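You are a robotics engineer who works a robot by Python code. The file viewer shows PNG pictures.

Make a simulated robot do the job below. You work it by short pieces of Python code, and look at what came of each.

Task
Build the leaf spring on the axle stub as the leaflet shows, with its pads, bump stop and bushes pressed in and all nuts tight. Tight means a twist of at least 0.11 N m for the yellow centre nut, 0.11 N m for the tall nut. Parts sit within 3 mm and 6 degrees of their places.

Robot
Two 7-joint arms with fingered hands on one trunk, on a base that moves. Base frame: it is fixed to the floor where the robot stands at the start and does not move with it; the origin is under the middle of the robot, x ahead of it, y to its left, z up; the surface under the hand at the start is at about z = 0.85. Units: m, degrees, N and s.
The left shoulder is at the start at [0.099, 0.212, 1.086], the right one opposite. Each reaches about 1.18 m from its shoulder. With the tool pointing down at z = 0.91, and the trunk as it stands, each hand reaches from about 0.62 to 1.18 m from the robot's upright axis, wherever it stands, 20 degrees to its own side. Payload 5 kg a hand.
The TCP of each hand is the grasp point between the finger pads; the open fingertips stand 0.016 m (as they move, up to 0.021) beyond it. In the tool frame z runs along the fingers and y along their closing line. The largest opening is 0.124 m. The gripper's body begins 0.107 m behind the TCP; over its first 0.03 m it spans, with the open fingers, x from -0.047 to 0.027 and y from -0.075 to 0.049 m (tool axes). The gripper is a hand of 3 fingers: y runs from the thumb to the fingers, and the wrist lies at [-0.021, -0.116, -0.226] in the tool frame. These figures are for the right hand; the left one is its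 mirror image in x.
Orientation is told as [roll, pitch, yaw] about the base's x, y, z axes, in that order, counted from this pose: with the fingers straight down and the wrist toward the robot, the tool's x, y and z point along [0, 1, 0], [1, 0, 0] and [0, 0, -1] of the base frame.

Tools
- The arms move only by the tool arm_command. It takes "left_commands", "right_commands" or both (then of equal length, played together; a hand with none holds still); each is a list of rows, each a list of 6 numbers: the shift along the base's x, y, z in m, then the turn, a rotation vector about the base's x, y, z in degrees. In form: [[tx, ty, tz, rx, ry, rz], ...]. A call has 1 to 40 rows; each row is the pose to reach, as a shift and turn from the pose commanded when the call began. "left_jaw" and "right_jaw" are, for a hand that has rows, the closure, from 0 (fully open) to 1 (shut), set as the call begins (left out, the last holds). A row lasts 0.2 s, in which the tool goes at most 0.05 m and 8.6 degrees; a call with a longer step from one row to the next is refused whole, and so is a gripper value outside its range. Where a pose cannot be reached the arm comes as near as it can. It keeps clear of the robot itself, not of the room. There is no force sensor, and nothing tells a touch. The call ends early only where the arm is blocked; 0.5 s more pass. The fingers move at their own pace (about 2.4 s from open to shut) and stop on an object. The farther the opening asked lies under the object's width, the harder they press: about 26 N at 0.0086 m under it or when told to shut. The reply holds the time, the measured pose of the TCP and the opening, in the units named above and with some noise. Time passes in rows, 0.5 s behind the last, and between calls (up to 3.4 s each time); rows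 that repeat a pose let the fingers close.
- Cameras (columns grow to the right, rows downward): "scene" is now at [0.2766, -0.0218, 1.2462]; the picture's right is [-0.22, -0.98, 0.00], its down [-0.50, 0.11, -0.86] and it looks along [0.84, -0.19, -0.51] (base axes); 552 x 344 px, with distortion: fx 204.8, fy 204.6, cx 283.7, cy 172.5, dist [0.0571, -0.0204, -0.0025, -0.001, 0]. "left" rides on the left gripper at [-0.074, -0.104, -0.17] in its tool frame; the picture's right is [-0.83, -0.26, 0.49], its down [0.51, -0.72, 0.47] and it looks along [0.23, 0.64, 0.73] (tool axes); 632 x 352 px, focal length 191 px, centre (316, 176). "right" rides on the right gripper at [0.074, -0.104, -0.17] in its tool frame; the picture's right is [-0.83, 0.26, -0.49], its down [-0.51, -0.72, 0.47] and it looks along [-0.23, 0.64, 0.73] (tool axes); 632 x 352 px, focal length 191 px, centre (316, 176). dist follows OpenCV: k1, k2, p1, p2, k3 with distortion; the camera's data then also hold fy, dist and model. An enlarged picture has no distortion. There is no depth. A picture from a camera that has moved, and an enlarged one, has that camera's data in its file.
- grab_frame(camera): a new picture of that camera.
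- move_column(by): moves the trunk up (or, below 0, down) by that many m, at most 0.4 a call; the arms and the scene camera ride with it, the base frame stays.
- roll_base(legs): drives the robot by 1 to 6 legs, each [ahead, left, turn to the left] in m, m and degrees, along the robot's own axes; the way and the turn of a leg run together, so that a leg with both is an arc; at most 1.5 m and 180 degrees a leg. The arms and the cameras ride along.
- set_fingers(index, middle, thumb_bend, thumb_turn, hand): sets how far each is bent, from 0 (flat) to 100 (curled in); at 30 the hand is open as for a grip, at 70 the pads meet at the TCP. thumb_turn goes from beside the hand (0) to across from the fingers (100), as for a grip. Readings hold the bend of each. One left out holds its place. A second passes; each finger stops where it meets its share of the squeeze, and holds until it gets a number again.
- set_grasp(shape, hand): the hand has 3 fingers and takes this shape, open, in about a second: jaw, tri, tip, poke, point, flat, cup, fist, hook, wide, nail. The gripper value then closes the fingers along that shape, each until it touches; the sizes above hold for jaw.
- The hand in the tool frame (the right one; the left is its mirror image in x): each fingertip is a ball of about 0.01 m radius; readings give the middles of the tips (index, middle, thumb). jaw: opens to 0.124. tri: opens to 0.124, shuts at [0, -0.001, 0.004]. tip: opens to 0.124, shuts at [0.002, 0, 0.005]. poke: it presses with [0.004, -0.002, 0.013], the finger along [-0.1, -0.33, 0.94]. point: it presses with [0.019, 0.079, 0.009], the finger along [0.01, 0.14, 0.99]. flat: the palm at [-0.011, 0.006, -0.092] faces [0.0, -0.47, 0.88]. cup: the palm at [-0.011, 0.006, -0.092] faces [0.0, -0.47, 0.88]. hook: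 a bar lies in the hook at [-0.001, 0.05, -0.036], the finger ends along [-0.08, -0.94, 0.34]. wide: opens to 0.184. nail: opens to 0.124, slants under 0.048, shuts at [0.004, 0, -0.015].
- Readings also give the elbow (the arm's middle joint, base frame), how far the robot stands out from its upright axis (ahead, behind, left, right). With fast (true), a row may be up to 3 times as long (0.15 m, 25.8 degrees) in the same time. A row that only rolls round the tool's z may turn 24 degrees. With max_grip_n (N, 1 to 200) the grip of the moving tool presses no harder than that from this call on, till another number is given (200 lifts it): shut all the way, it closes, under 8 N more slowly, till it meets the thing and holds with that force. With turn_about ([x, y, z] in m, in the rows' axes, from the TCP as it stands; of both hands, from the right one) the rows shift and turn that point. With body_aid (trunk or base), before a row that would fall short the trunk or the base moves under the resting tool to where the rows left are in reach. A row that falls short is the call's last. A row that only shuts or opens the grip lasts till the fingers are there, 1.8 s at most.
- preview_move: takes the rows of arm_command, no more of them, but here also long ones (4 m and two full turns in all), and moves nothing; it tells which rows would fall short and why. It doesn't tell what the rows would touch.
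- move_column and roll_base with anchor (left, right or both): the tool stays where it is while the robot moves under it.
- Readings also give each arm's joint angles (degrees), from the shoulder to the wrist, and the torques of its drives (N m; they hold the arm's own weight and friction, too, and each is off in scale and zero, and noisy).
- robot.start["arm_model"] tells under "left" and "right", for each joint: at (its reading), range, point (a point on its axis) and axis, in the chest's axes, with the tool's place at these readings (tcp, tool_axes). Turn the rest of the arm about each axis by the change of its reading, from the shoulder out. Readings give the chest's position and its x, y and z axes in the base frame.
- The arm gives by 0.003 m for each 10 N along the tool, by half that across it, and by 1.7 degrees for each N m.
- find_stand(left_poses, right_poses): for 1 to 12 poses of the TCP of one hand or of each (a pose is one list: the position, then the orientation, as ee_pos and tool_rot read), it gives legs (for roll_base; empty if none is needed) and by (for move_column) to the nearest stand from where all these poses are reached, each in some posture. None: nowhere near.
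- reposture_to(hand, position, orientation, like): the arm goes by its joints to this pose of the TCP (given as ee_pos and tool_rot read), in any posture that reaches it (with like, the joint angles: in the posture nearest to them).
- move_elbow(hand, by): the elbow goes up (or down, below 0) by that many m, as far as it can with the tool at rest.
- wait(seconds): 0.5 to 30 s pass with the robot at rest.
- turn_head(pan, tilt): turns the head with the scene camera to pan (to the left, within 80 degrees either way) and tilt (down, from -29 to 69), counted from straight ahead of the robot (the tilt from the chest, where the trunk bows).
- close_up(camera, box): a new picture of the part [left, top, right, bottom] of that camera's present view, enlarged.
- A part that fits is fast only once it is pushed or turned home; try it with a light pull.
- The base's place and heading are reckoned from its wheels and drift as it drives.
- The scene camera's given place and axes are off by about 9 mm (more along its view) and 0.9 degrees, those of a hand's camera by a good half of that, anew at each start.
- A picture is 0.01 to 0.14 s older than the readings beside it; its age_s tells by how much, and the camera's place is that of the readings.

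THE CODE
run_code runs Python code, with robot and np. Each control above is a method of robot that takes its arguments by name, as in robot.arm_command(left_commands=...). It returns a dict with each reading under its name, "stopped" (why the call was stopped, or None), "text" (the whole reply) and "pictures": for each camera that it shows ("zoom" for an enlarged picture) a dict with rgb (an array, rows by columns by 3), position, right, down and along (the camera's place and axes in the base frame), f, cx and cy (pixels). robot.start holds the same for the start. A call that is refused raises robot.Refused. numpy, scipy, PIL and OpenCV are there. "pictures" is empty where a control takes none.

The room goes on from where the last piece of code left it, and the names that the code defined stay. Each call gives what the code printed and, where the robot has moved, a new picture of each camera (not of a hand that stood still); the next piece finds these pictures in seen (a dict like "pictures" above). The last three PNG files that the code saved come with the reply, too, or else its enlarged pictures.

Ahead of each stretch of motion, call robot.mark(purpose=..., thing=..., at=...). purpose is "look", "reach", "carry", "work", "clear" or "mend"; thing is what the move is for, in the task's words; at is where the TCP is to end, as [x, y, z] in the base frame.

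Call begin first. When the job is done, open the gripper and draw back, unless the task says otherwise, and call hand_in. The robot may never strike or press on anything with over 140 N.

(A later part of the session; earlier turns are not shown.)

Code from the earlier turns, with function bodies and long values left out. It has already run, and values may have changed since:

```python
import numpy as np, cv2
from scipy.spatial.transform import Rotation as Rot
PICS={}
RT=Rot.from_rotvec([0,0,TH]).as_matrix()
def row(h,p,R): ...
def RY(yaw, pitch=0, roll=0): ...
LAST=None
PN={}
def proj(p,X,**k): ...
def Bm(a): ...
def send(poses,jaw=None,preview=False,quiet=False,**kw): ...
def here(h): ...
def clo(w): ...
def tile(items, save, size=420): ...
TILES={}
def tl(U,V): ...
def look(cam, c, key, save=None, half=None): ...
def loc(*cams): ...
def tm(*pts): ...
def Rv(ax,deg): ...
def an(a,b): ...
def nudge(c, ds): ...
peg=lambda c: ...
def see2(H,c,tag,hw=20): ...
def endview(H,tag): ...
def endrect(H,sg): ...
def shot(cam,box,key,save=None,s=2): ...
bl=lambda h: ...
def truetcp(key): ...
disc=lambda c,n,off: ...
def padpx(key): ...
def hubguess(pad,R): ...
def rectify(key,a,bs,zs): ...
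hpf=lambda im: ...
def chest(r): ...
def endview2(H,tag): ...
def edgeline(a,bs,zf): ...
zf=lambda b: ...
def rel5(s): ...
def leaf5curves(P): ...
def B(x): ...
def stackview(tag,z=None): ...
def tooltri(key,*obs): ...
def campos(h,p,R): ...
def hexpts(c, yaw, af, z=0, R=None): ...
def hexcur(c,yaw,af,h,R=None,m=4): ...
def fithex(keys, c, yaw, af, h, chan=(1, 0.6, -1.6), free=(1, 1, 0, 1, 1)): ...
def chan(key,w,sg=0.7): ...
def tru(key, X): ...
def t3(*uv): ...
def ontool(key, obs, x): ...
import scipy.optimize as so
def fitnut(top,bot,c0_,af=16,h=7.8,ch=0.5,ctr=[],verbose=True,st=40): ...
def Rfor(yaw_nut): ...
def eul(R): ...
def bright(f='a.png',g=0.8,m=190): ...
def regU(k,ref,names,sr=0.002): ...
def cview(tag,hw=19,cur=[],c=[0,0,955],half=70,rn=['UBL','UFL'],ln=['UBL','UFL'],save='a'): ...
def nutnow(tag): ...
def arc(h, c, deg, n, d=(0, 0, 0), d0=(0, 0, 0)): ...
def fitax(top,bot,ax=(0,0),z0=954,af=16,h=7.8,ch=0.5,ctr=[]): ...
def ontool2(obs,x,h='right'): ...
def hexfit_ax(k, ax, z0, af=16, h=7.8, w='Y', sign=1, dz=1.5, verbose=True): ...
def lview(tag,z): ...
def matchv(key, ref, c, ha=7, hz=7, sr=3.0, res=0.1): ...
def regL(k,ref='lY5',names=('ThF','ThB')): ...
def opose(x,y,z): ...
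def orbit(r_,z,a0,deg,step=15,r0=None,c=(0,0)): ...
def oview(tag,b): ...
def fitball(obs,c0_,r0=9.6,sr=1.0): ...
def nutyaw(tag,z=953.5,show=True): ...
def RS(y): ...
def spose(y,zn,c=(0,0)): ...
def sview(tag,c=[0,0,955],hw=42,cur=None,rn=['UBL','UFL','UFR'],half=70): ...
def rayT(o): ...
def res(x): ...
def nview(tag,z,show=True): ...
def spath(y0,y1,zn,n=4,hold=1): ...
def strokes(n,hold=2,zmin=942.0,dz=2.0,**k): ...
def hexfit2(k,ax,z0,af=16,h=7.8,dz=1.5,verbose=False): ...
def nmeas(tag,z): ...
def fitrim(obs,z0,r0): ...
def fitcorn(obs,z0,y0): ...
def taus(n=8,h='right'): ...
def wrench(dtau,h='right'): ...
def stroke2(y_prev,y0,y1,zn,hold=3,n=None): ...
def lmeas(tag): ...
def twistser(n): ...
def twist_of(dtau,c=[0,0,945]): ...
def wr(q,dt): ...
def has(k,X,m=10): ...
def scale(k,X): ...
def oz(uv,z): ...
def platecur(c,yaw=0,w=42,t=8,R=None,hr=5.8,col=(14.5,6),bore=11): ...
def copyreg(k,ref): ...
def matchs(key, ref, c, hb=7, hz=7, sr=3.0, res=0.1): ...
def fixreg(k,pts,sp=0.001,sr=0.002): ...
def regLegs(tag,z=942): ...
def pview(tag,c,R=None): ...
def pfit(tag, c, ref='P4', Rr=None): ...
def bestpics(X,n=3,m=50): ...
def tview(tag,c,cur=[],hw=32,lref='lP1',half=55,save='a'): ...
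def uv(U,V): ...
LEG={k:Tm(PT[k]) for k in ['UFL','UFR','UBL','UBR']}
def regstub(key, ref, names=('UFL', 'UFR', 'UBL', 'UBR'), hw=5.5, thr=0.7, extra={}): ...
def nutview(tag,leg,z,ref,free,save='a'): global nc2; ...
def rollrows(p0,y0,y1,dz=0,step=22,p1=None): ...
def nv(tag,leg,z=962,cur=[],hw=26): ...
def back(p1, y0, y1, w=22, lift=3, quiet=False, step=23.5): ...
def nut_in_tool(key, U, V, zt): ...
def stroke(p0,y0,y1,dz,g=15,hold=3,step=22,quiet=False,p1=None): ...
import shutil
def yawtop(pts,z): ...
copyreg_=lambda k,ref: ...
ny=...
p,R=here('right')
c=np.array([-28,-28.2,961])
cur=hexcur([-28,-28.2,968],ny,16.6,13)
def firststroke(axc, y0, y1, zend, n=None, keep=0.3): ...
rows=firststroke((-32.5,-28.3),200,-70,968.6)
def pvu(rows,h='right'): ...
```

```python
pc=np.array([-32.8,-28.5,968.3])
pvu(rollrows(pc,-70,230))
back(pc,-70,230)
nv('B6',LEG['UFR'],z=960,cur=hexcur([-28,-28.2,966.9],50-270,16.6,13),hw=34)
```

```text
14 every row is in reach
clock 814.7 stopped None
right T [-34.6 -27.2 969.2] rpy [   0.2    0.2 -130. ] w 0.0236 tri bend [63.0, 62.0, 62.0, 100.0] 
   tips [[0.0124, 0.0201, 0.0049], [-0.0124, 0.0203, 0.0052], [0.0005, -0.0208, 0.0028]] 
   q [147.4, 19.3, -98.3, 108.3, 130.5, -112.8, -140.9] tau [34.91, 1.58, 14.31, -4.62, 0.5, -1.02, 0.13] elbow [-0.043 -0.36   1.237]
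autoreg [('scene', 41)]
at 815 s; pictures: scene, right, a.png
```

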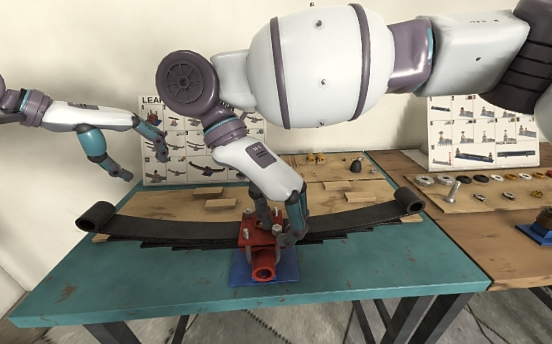

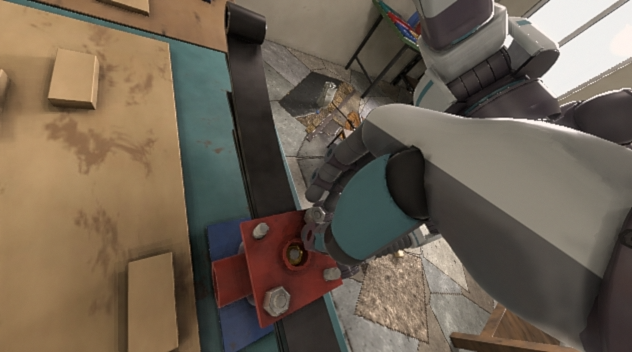

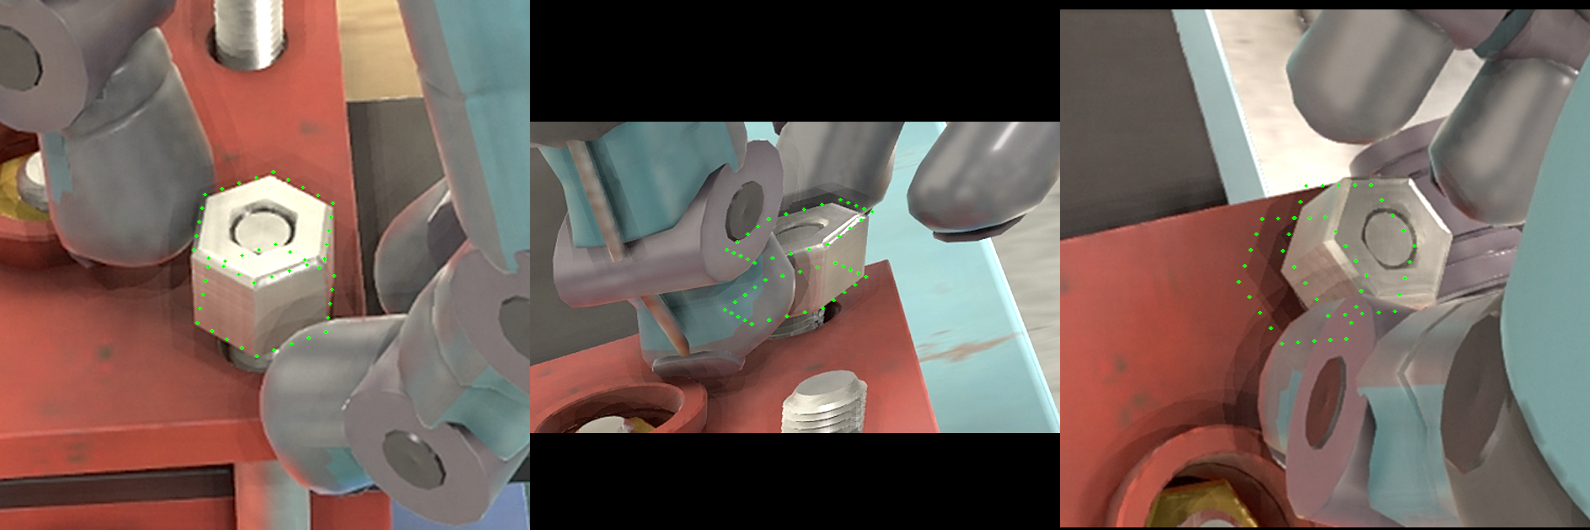

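```python
print(nut_in_tool('rB6',1389,236,1.5))
pc=np.array([-33.0,-28.0,968.0])
r=stroke(pc,230,-70,-0.5)
for z in (967.4,):
    pc[2]=z; back(pc,-70,230,quiet=True); r=stroke(pc,230,-70,-0.5)
nv('B7',LEG['UFR'],z=960,cur=hexcur([-28,-28.2,964.4],50-270,16.6,13))
```

```text
[ 1.  -0.6  1.5]
clock 819.5 stopped None
right T [-34.4 -26.9 966.6] rpy [  0.3   0.2 -70. ] w 0.0087 tri bend [67.0, 71.0, 66.0, 100.0] 
   tips [[0.0134, 0.0152, 0.0049], [-0.013, 0.007, 0.0029], [-0.0001, -0.0155, 0.0026]] 
   q [157.2, 18.4, -103.0, 123.2, 105.4, -108.7, 167.1] tau [31.52, 1.95, 12.94, -8.11, -1.18, -1.23, 0.14] elbow [-0.076 -0.352  1.312]
clock 829.1 stopped None
right T [-34.4 -27.9 967.6] rpy [  0.6   0.2 -70.1] w 0.0045 tri bend [68.0, 71.0, 65.0, 100.0] 
   tips [[0.0138, 0.0088, 0.0059], [-0.0128, 0.0059, 0.0035], [0.0008, -0.0158, 0.0031]] 
   q [157.3, 18.5, -103.2, 123.4, 105.2, -108.5, 167.3] tau [30.76, 1.04, 12.78, -6.05, 0.04, -1.5, 0.05] elbow [-0.075 -0.352  1.31 ]
autoreg [('scene', 19)]
at 829 s; pictures: scene, right, a.png
```

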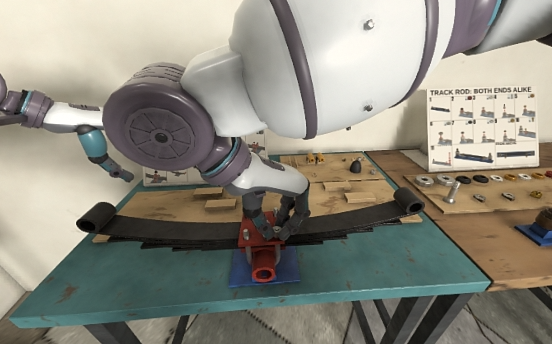

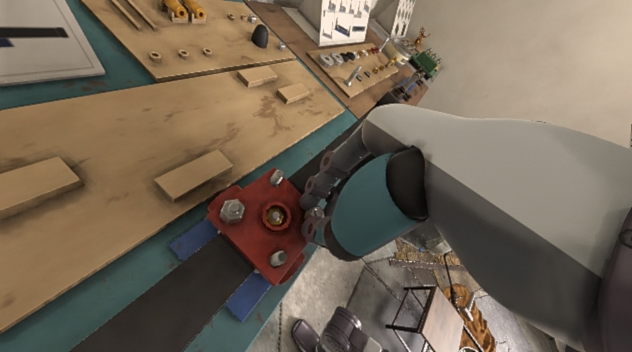

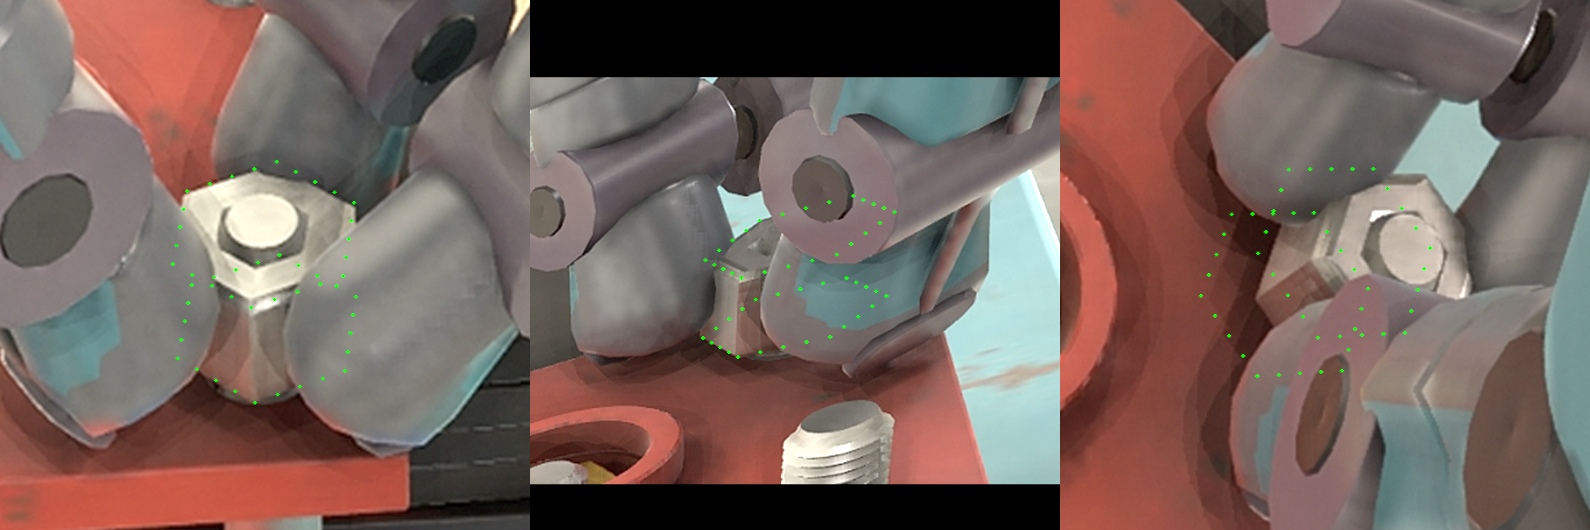

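```python
for z,dz in ((966.9,-0.9),(966.6,-1.4)):
    pc[2]=z; back(pc,-70,230,quiet=True); r=stroke(pc,230,-70,dz)
nv('B8',LEG['UFR'],z=958,cur=hexcur([-28,-28.2,961.9],50-270,16.6,13))
```

```text
clock 839.0 stopped None
right T [-34.5 -27.9 966.1] rpy [  0.6   0.1 -70. ] w 0.0055 tri bend [69.0, 71.0, 65.0, 100.0] 
   tips [[0.0131, 0.0105, 0.0052], [-0.013, 0.0063, 0.004], [0.0005, -0.0165, 0.0032]] 
   q [156.8, 18.5, -103.0, 123.3, 105.0, -108.8, 167.3] tau [31.26, 1.28, 12.82, -7.77, -0.94, -0.7, 0.16] elbow [-0.073 -0.353  1.311]
clock 848.6 stopped None
right T [-33.6 -27.6 967.5] rpy [  0.3   0.3 -70.2] w 0.0054 tri bend [68.0, 71.0, 65.0, 100.0] 
   tips [[0.0134, 0.01, 0.0055], [-0.0132, 0.0078, 0.0046], [-0.0018, -0.0163, 0.0027]] 
   q [157.2, 18.5, -103.2, 123.2, 105.5, -108.5, 167.0] tau [29.39, 1.1, 12.14, -5.02, 1.04, -1.3, -0.08] elbow [-0.072 -0.355  1.311]
autoreg [('scene', 17)]
at 849 s; pictures: scene, a.png
```

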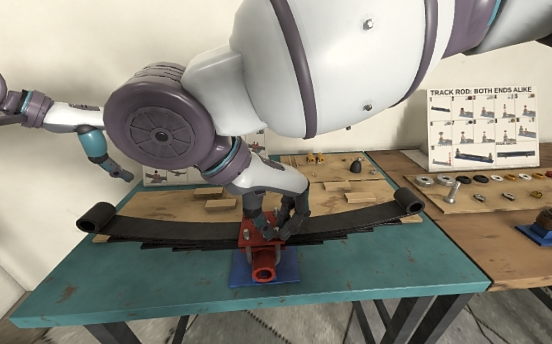

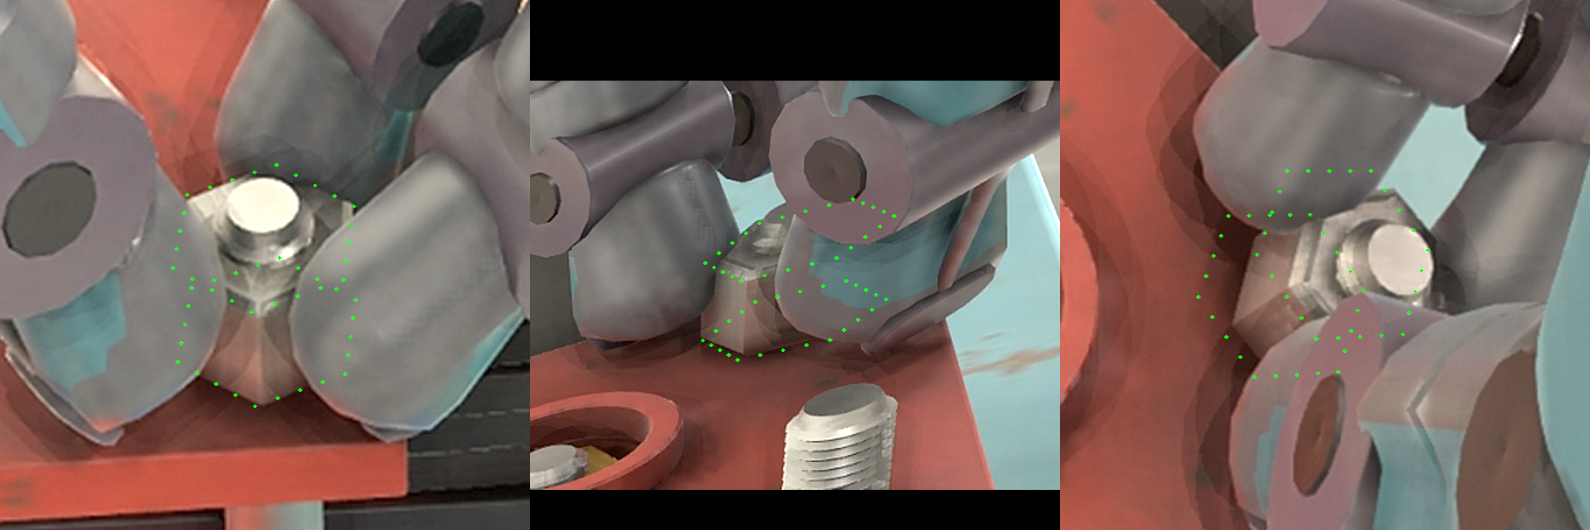

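```python
pd=np.array([-32.6,-28.0,964.4])
back(pd,-70,170,lift=5,quiet=True)
nv('B9',LEG['UFR'],z=958,cur=hexcur([-28,-28.2,961.9],50-270,16.6,13),hw=32); shutil.copy('a.png','b.png')
r=stroke(pd,170,30,0,g=200,step=16,p1=pd+[1.2,0,-0.3])
nv('B10',LEG['UFR'],z=958,cur=hexcur([-28,-28.2,961.3],50-270-140,16.6,13))
```

```text
autoreg [('scene', 51)]
!! right err 0.0073 None clock: 859.0
left_ee_pos: [0.9048, 0.1972, 1.0155]
left_tool_rot: [0.0, -15.2, -72.8]
left_gripper_width: 0.0568
left_shape: jaw
left_bend: [51.0, 52.0, 50.0, 100.0]
left_fingertips: [[-0.0089, 0.0384, 0.0045], [0.0162, 0.0363, 0.0048], [-0.0001, -0.039, 0.0032]]
left_joint angles: [-22.9, 105.5, 69.7, 110.4, 116.4, -45.8, -20.0]
left_joint torques: [25.59, 13.01, 15.74, -1.87, 0.56, 1.43, 0.18]
l
clock 859.0 stopped None
right T [-32.1 -22.4 968.6] rpy [ 0.2 -0.5 30.3] w 0.0 tri bend [73.0, 67.0, 75.0, 100.0] 
   tips [[0.0093, -0.0074, 0.0007], [-0.012, 0.0105, 0.0082], [-0.0143, 0.006, -0.0049]] 
   q [151.7, 44.5, -97.7, 138.6, 74.4, -67.1, 70.3] tau [24.03, 0.65, 7.97, -5.44, 0.12, -4.14, -0.49] elbow [-0.147 -0.545  1.233]
autoreg [('scene', 54)]
at 859 s; pictures: scene, right, b.png, a.png
```

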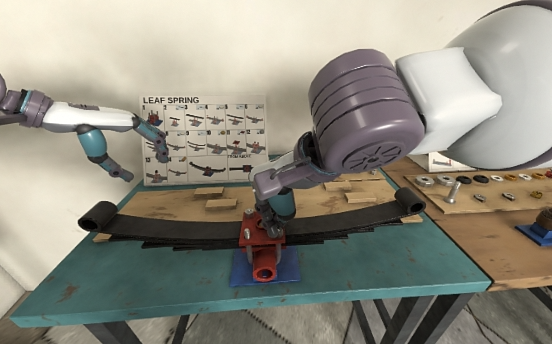

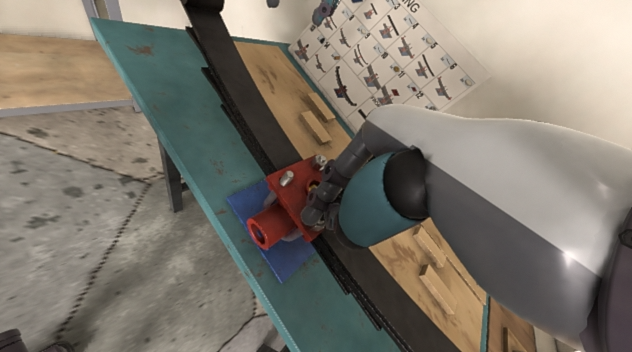

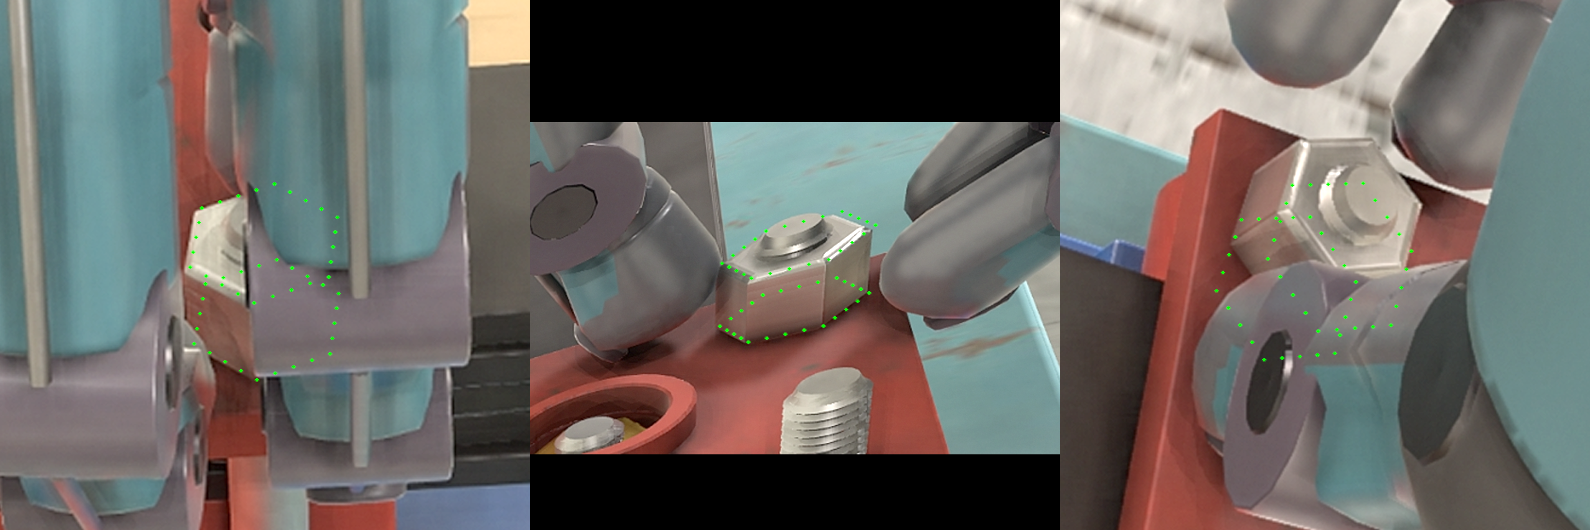

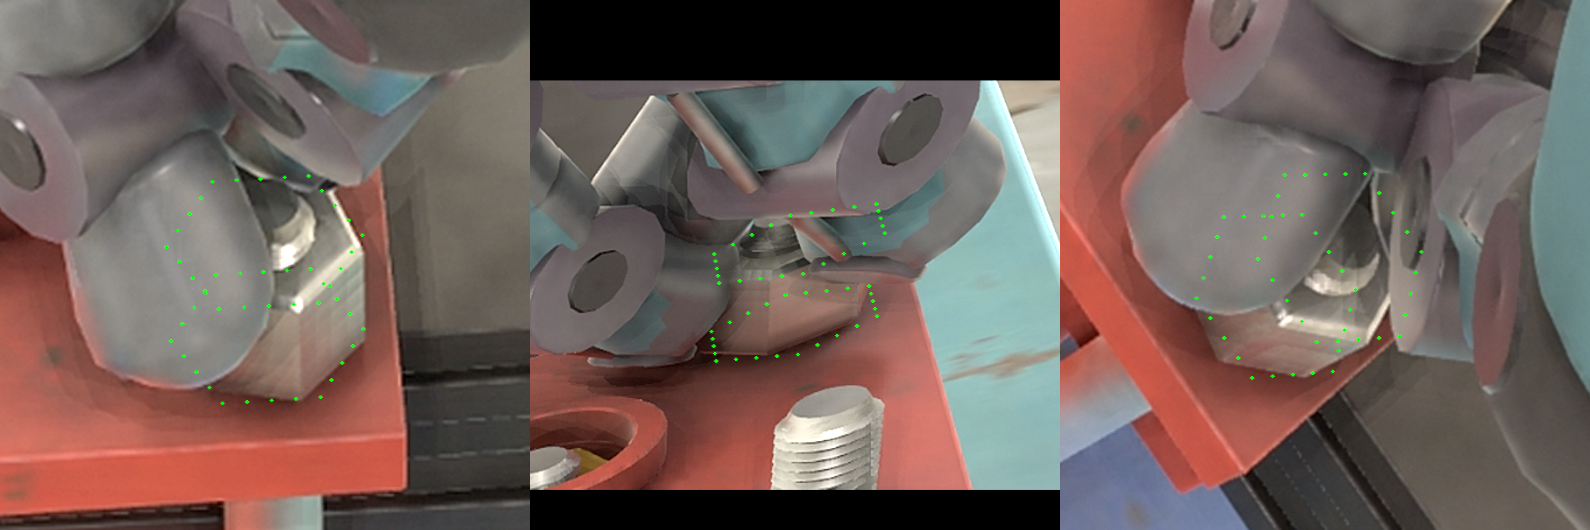

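```python
OFF=np.array([3.2,0.2,-1.0])
def lowpose(leg,y,z=963.3,pitch=-8,off=None,ct=(0.3,1.5,4)):
    R=RY(y,pitch); o=(R@np.array(ct))@RT; off=OFF if off is None else np.array(off)
    return np.array([leg[0]-o[0],leg[1]-o[1],z])-off,R
q,Rq=lowpose(LEG['UFR'],77); print(q,(Rq@np.array([0,-16,3.]))@RT,(Rq@np.array([0,10,5.]))@RT)
robot.mark(purpose='mend',thing='tall nut',at=list(Bm([-28,-28.2,963.3])))
p,R=here('right')
rows=[(Bm(p+[0,0,6]),R),(Bm(p+[0,0,11]),R),(Bm(p+[0,0,12]),R),(Bm(p+[0,0,12]),RY(38,-2)),(Bm((p+q)/2+[0,0,11]),RY(55,-5)),(Bm(q+[0,0,9]),RY(72,-7.5)),(Bm(q+[0,0,5]),Rq)]
if pvu(rows): r=send({'right':rows},{'right':clo(24)},fast=True)
nv('B11',LEG['UFR'],z=958,cur=hexcur([-28,-28.2,961.5],47,16.6,13),hw=34)
```

```text
[-31.3272 -30.4269 964.3   ] [ -3.4703 -15.0314  -5.1976] [ 2.3842 10.3269 -3.5596]
7 every row is in reach
clock 860.7 stopped None
right T [-31.8 -30.6 971. ] rpy [ 0.1 -8.  77. ] w 0.0247 tri bend [62.0, 62.0, 62.0, 100.0] 
   tips [[0.0117, 0.0217, 0.0053], [-0.0126, 0.0223, 0.0047], [-0.0001, -0.0235, 0.0041]] 
   q [139.4, 53.7, -89.2, 131.1, 102.9, -48.5, 0.2] tau [27.53, -5.01, 14.49, -3.89, 0.24, 1.35, 0.12] elbow [-0.175 -0.598  1.145]
autoreg [('scene', 42)]
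at 861 s; pictures: scene, right, a.png
```

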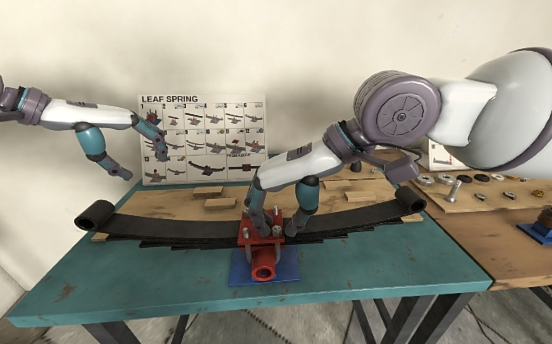

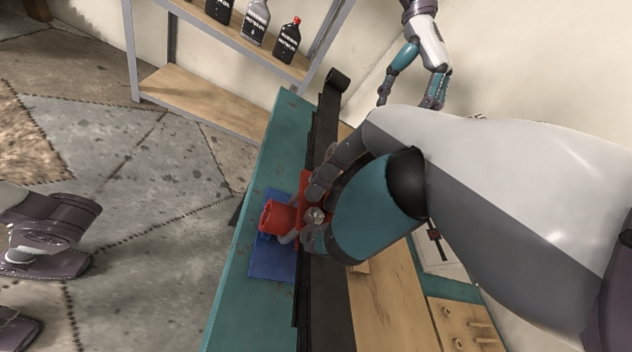

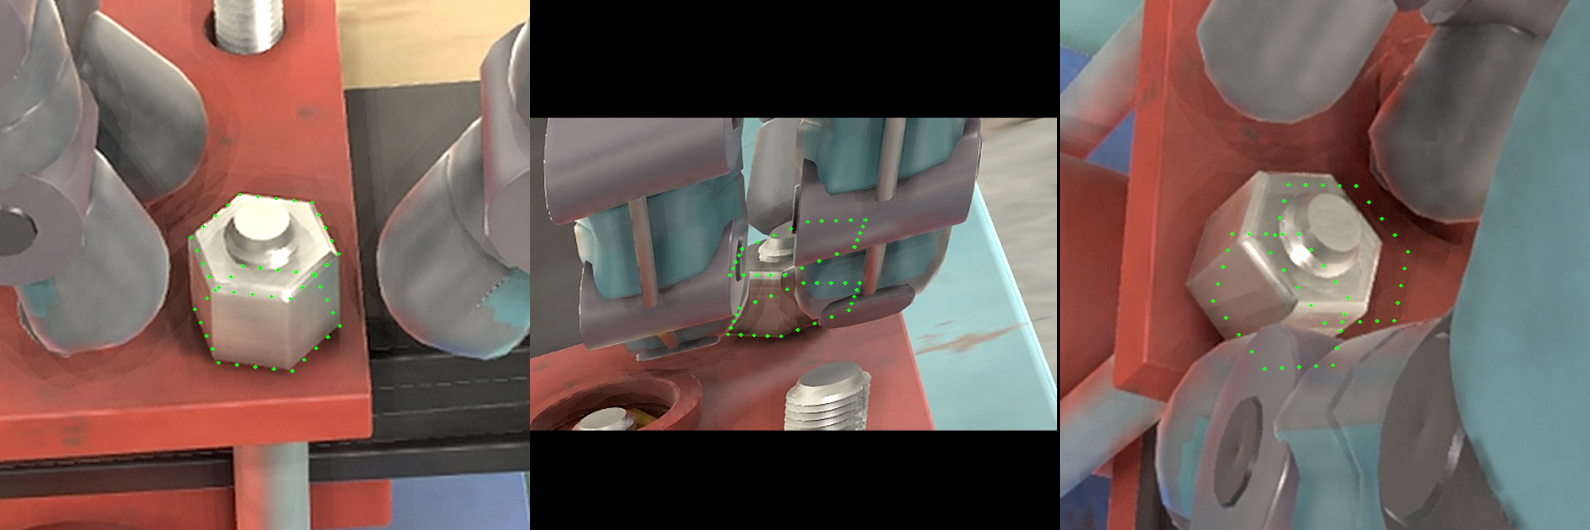

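```python
OFF=np.array([4.6,-0.2,-1.0])
q,Rq=lowpose(LEG['UFR'],183,z=963.2,pitch=-4,ct=(0.3,1.5,4)); print(q)
p,R=here('right'); n=5
rows=[(Bm(p+(q+[0,0,5]-p)*i/n+[0,0,2]),RY(77+106*i/n,-8+4*i/n)) for i in range(1,n+1)]+[(Bm(q+[0,0,3]),Rq),(Bm(q+[0,0,1]),Rq)]
if pvu(rows): r=send({'right':rows},{'right':clo(18)},fast=True)
nv('B12',LEG['UFR'],z=958,cur=hexcur([-28,-28.2,961.5],47,16.6,13),hw=34)
```

```text
[-30.8029 -27.5772 964.2   ]
7 every row is in reach
clock 862.6 stopped None
right T [-31.1 -25.4 967.9] rpy [   0.3   -3.6 -176.9] w 0.0163 tri bend [64.0, 64.0, 65.0, 100.0] 
   tips [[0.0126, 0.0197, 0.0041], [-0.0119, 0.0187, 0.0044], [0.0001, -0.0197, 0.0043]] 
   q [127.8, 25.5, -78.2, 103.0, 135.5, -109.3, -94.1] tau [36.49, -1.38, 13.78, -1.54, 0.95, -0.27, 0.0] elbow [-0.033 -0.412  1.093]
autoreg [('scene', 49)]
at 863 s; pictures: scene, right, a.png
```

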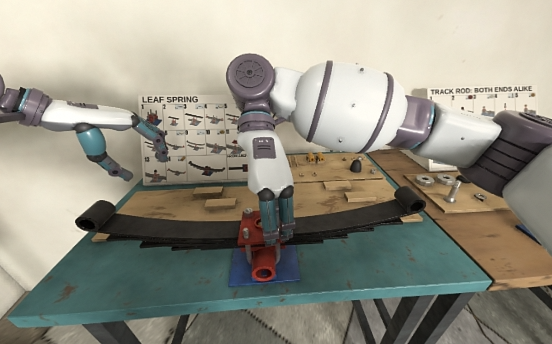

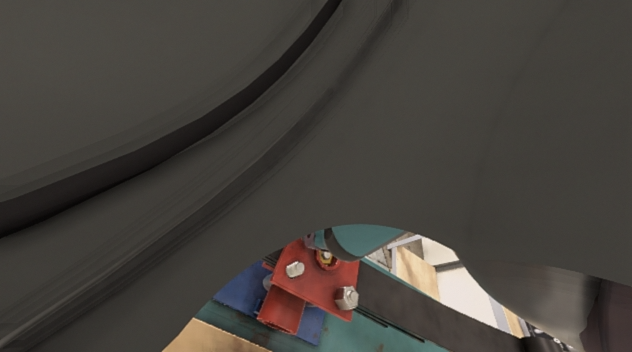

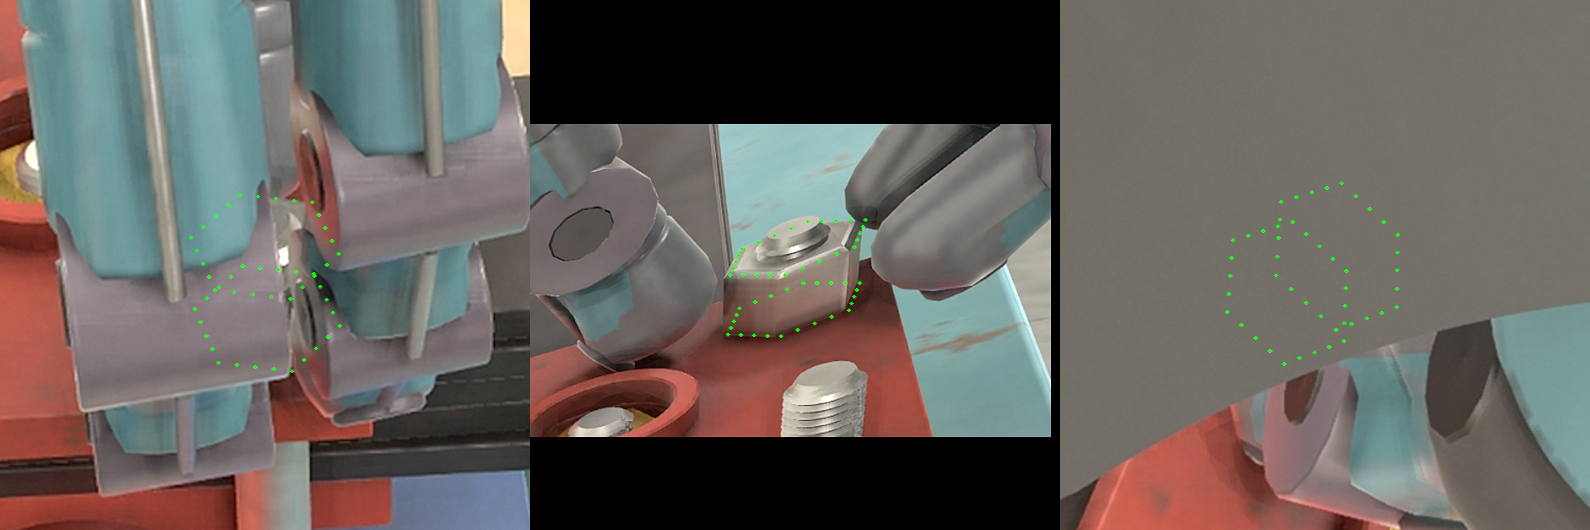

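```python
c=np.array([-28,-28.2,958]); tile([('lB12',c,34,[]),('sB12',c,34,[])],'a',size=790); bright('a.png')
look('right',[0,0,955],'rB12w',half=60); TL=dict(TILES); regstub('rB12w','rB4w',('UBL','UBR'),thr=0.6)
```

```text
regstub 3 res [0.6, 1.0, 3.3] true TCP [-26.3 -27.7 965.9] cmd [-30.8 -27.6 965.2]
at 867 s; pictures: a.png
```

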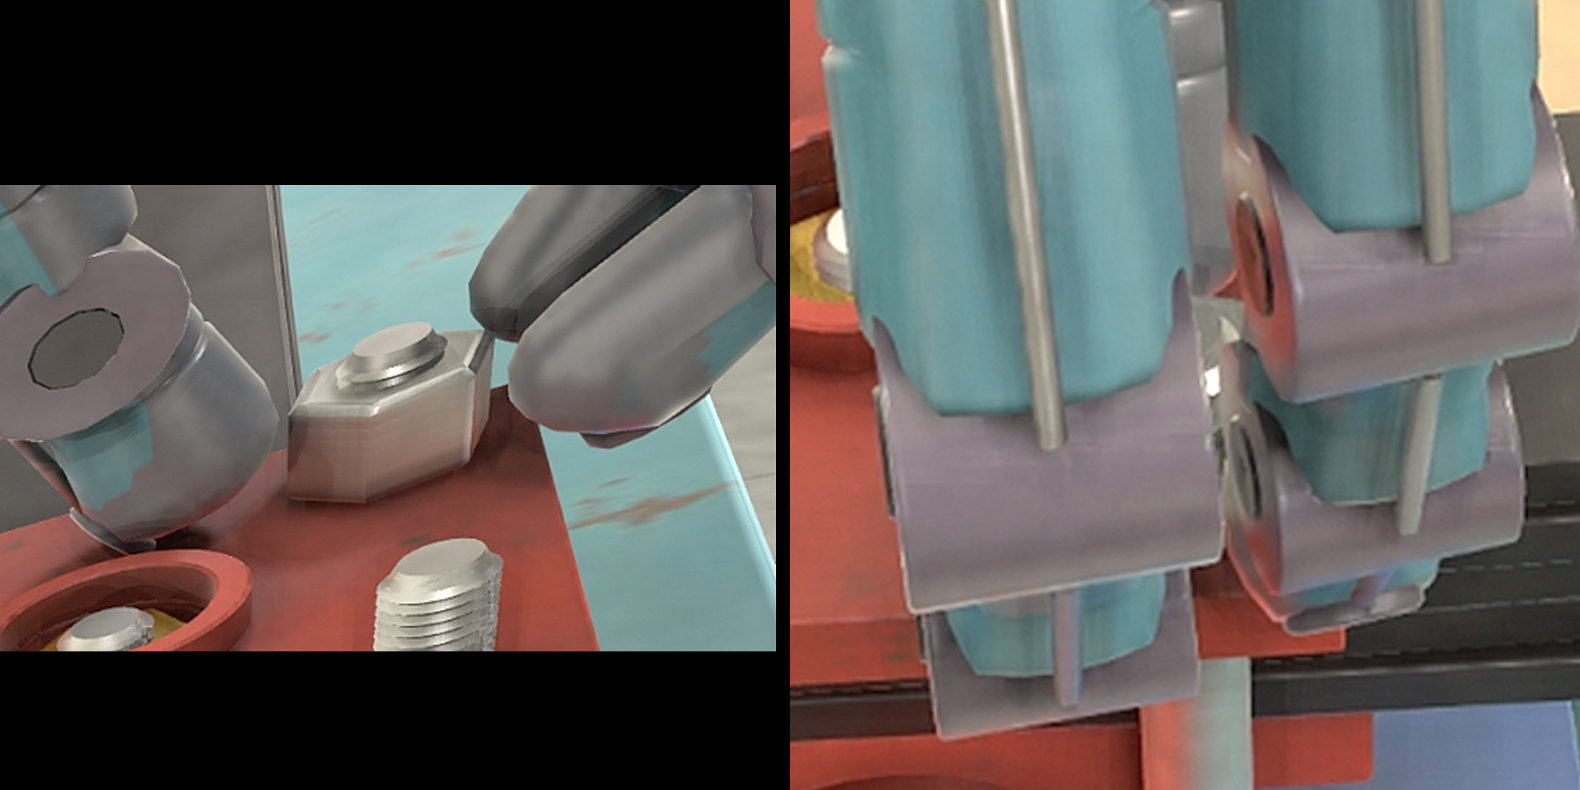

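```python
robot.mark(purpose='work',thing='tall nut',at=list(Bm([-28,-28.2,964.5])))
def lowrows(leg,y0,y1,z,o0,o1,step=10,pitch=-4,z1=None):
    n=int(np.ceil(abs(y1-y0)/step)); out=[]
    for i in range(1,n+1):
        t=i/n; q,R=lowpose(leg,y0+(y1-y0)*t,z=z if z1 is None else z+(z1-z)*t,pitch=pitch,off=np.array(o0)+(np.array(o1)-np.array(o0))*t); out.append((Bm(q),R))
    return out
q,Rq=lowpose(LEG['UFR'],183,z=964.2,pitch=-4,off=(4.5,-0.2,0))
rows=[(Bm(q),Rq)]*3+lowrows(LEG['UFR'],183,133,964.2,(4.5,-0.2,0),(3.8,-0.4,0),step=8.4,z1=963.8)
r=send({'right':rows},{'right':1.0},max_grip_n=200)
SA=twistser(2); print(SA.round(2)); print(LAST['right_fingertips'])
nv('B13',LEG['UFR'],z=958,cur=hexcur([-28,-28.2,961.3],47,16.6,13),hw=28)
```

```text
clock 869.1 stopped None
right T [-27.4 -30.9 966.1] rpy [  0.1  -4.1 133.3] w 0.0001 tri bend [71.0, 73.0, 72.0, 100.0] 
   tips [[0.0128, 0.0057, 0.0044], [-0.014, -0.0002, 0.001], [-0.0079, -0.0053, 0.001]] 
   q [129.2, 39.5, -79.6, 111.7, 131.9, -79.9, -60.8] tau [31.42, -6.95, 13.26, 2.96, 3.04, 0.35, 0.68] elbow [-0.089 -0.512  1.102]
[[30.41 -6.64 14.01  2.9   3.21  1.04  0.76]
 [32.47 -4.74 13.69  2.94  3.06  1.03  0.68]]
[[0.0128, 0.0057, 0.0044], [-0.014, -0.0002, 0.001], [-0.0079, -0.0053, 0.001]]
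autoreg [('scene', 48)]
at 870 s; pictures: scene, right, a.png
```

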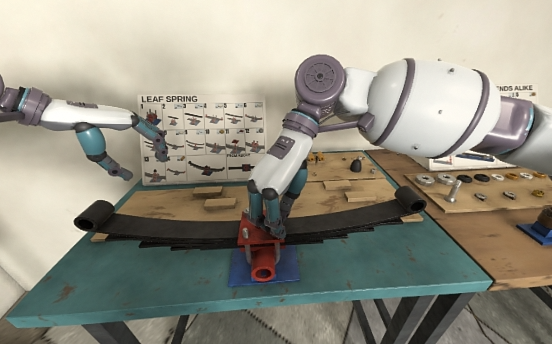

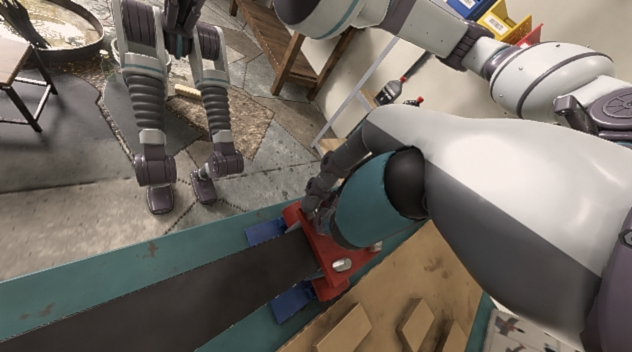

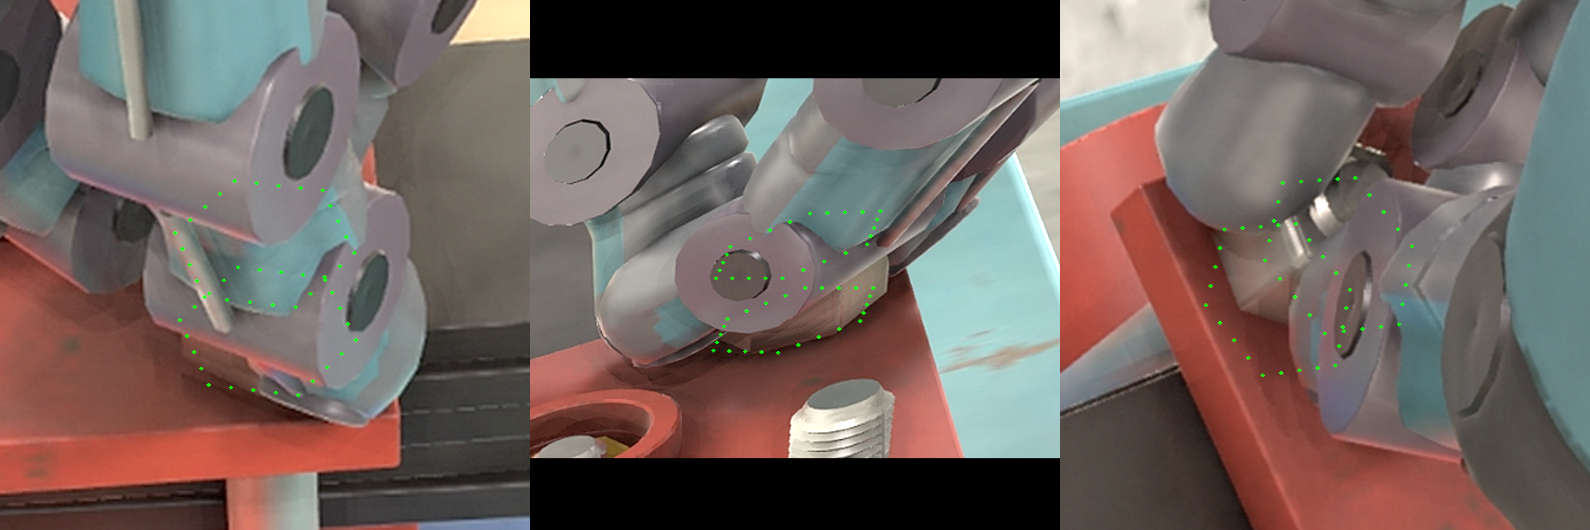

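```python
robot.mark(purpose='mend',thing='tall nut',at=list(Bm([-28,-28.2,972])))
p,R=here('right')
rows=[(Bm(p+[0,0,1]),R),(Bm(p+[0,0,3]),R),(Bm(p+[0,0,6]),R),(Bm(p+[0,0,8]),R)]
r=send({'right':rows},{'right':clo(26)})
SB=twistser(2); print(SB.round(2)); print(twist_of(SA-SB.mean(0)))
nv('B14',LEG['UFR'],z=958,cur=hexcur([-28,-28.2,961.3],47,16.6,13),hw=28)
```

```text
clock 872.1 stopped None
right T [-31.  -28.4 974.8] rpy [  0.2  -3.9 132.8] w 0.0248 tri bend [61.0, 62.0, 62.0, 100.0] 
   tips [[0.0125, 0.0221, 0.0051], [-0.0118, 0.0233, 0.0043], [0.0003, -0.024, 0.0041]] 
   q [129.7, 39.5, -79.1, 111.9, 132.3, -80.0, -59.8] tau [34.21, -1.28, 15.77, -2.45, 1.31, 0.47, 0.15] elbow [-0.088 -0.514  1.103]
[[35.01 -1.9  14.96 -2.65  1.3   0.36  0.02]
 [34.29 -1.69 15.6  -2.68  1.18  0.31  0.06]]
(array([-0.53, -0.47]), array([[-5.9,  3.8,  4.4],
       [-5.4,  3.7,  4.1]]))
autoreg [('scene', 44)]
at 873 s; pictures: scene, right, a.png
```

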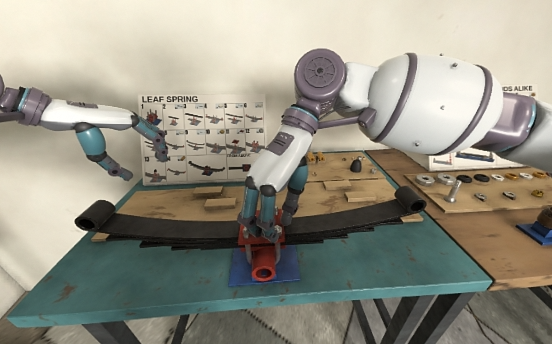

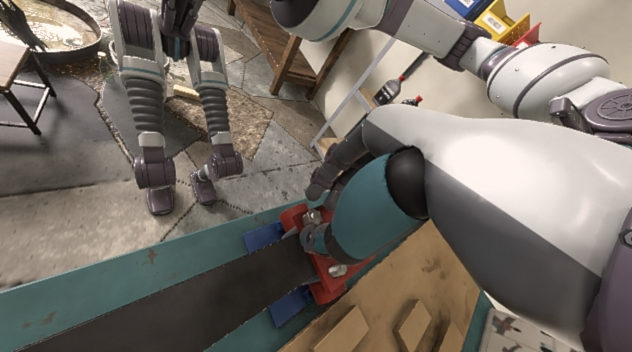

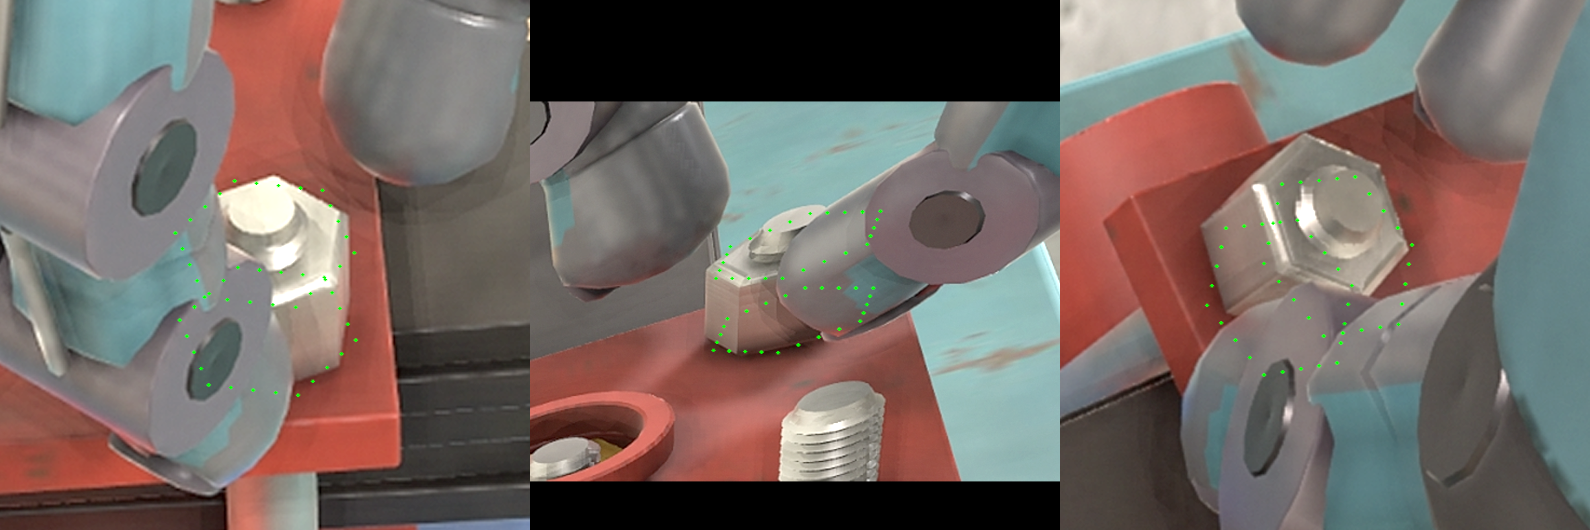

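```python
c=np.array([-28,-28.2,960]); c1=np.array([28.2,28.3,960])
look('scene',c,'sB14z',half=14); look('scene',c1,'sB14y',half=14); look('right',c,'rB14z',half=29); loc('scene')
tile([('sB14z',c,15,[]),('sB14y',c1,15,[]),('rB14z',c,17,[])],'a',size=530); bright('a.png')
```

```text
autoreg [('scene', 44)]
at 873 s; pictures: a.png
```

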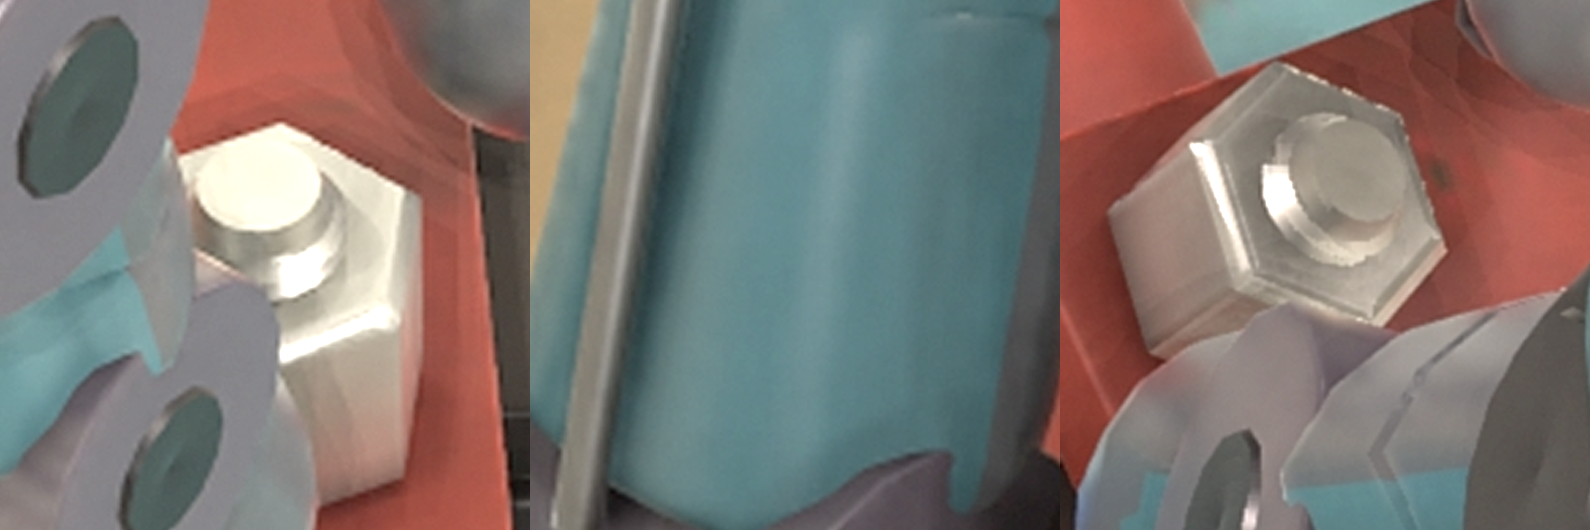

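```python
def nutcentre(key,X,U,V):  # tile centred on what is seen
    return None
for k in ('rA21','rB14z'): PN.pop(PICS[k]['pose'],None)
tile([('rA21',np.array([28.2,28.3,960])+[-3,3,0],17,[]),('rB14z',c+[-2,0,0],17,[])],'a',size=790); bright('a.png')
```

```text
at 873 s; pictures: a.png
```

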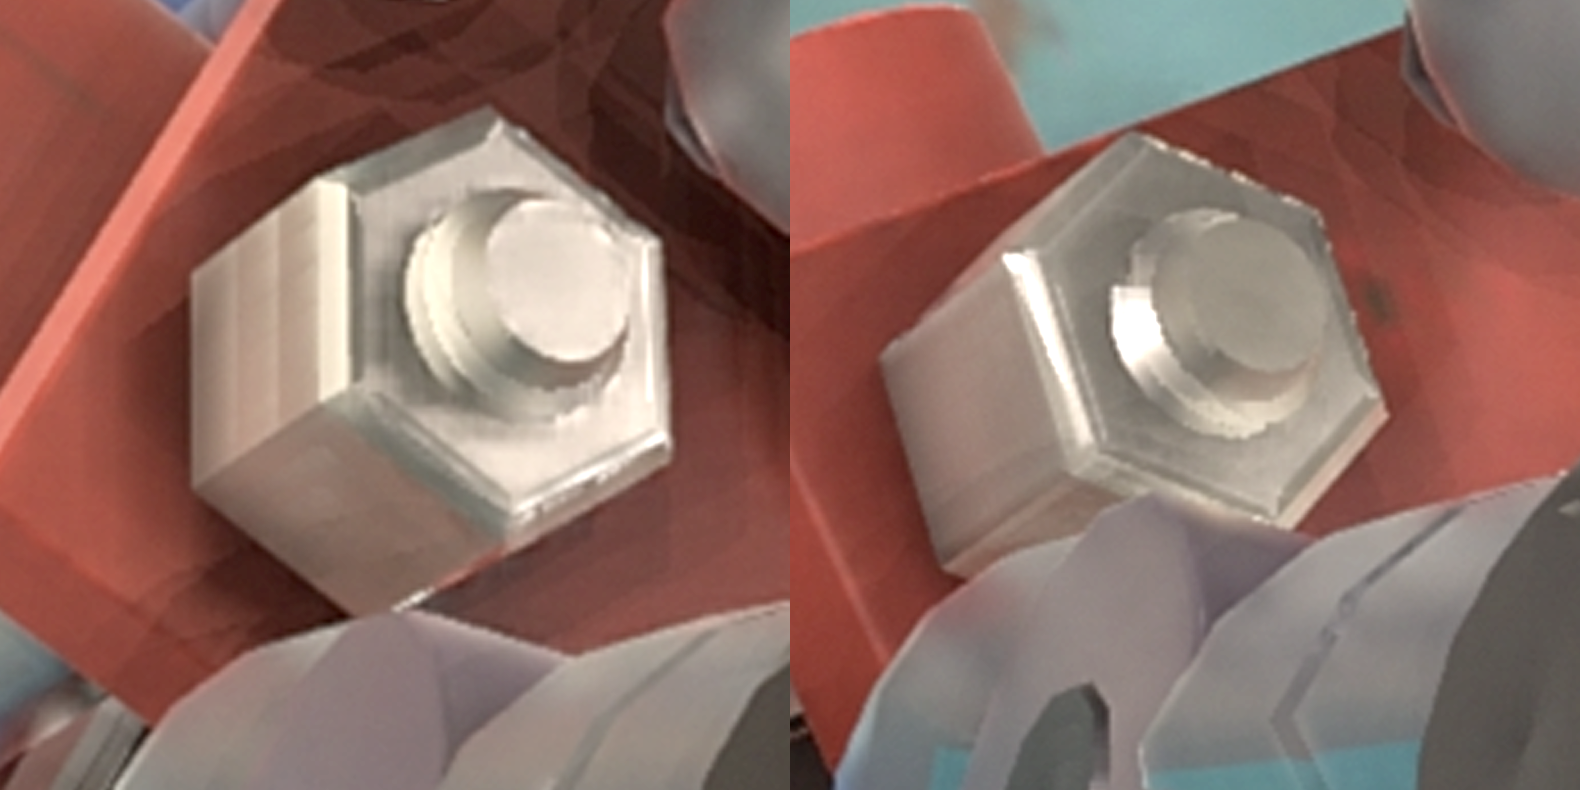

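```python
def relheight(key,leg,tip,outer,bot):
    # outer: corners at the foot of the top chamfer; bot: bottom corners. camera shift free, leg tip fixes it
    P_=PICS[key]; obs=[np.array(tl(*u)[1:]) for u in [tip]+outer+bot]
    def res(x):
        pn=np.r_[x[:3]/1000,0,0,0]; o=[proj(key,Bm(leg),pn=pn)-obs[0]]
        for L_,dz in ((obs[1:1+len(outer)],0),(obs[1+len(outer):],-x[6])):
            H_=np.array([proj(key,Bm(h),pn=pn) for h in hexpts([leg[0],leg[1],x[3]],x[4],x[5],dz)])
            for u in L_: d=H_-u; o.append(d[np.argmin((d**2).sum(1))])
        return np.r_[np.concatenate(o),x[2]*0.3,(x[5]-17)*3,(x[6]-12)*1]
    s=min([so.least_squares(res,[0,0,0,960.3,y,17,12]) for y in range(0,60,15)],key=lambda s:s.cost); print(key,'shoulder below tip %.2f yaw %.1f af %.2f h %.2f'%(leg[2]-s.x[3],s.x[4]%60,s.x[5],s.x[6]),s.x[:3].round(1),'rms',np.sqrt(np.mean(s.fun**2)).round(2))
relheight('rA21',LEG['UBL'],(558,281),[(318,178),(320,402),(503,550),(672,458),(662,238),(488,107)],[(193,273),(194,486)])
relheight('rB14z',LEG['UFR'],(1254,294),[(1003,255),(1062,472),(1290,528),(1390,414),(1322,213),(1133,131)],[(880,357),(944,570)])
```

```text
rA21 shoulder below tip 5.27 yaw 32.6 af 16.09 h 19.13 [ 5.4  0.5 -0.3] rms 12.06
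rB14z shoulder below tip 4.55 yaw 20.1 af 16.91 h 12.37 [ 3.2 -3.1  0.7] rms 3.43
at 873 s; pictures: none, as the robot has not moved
```

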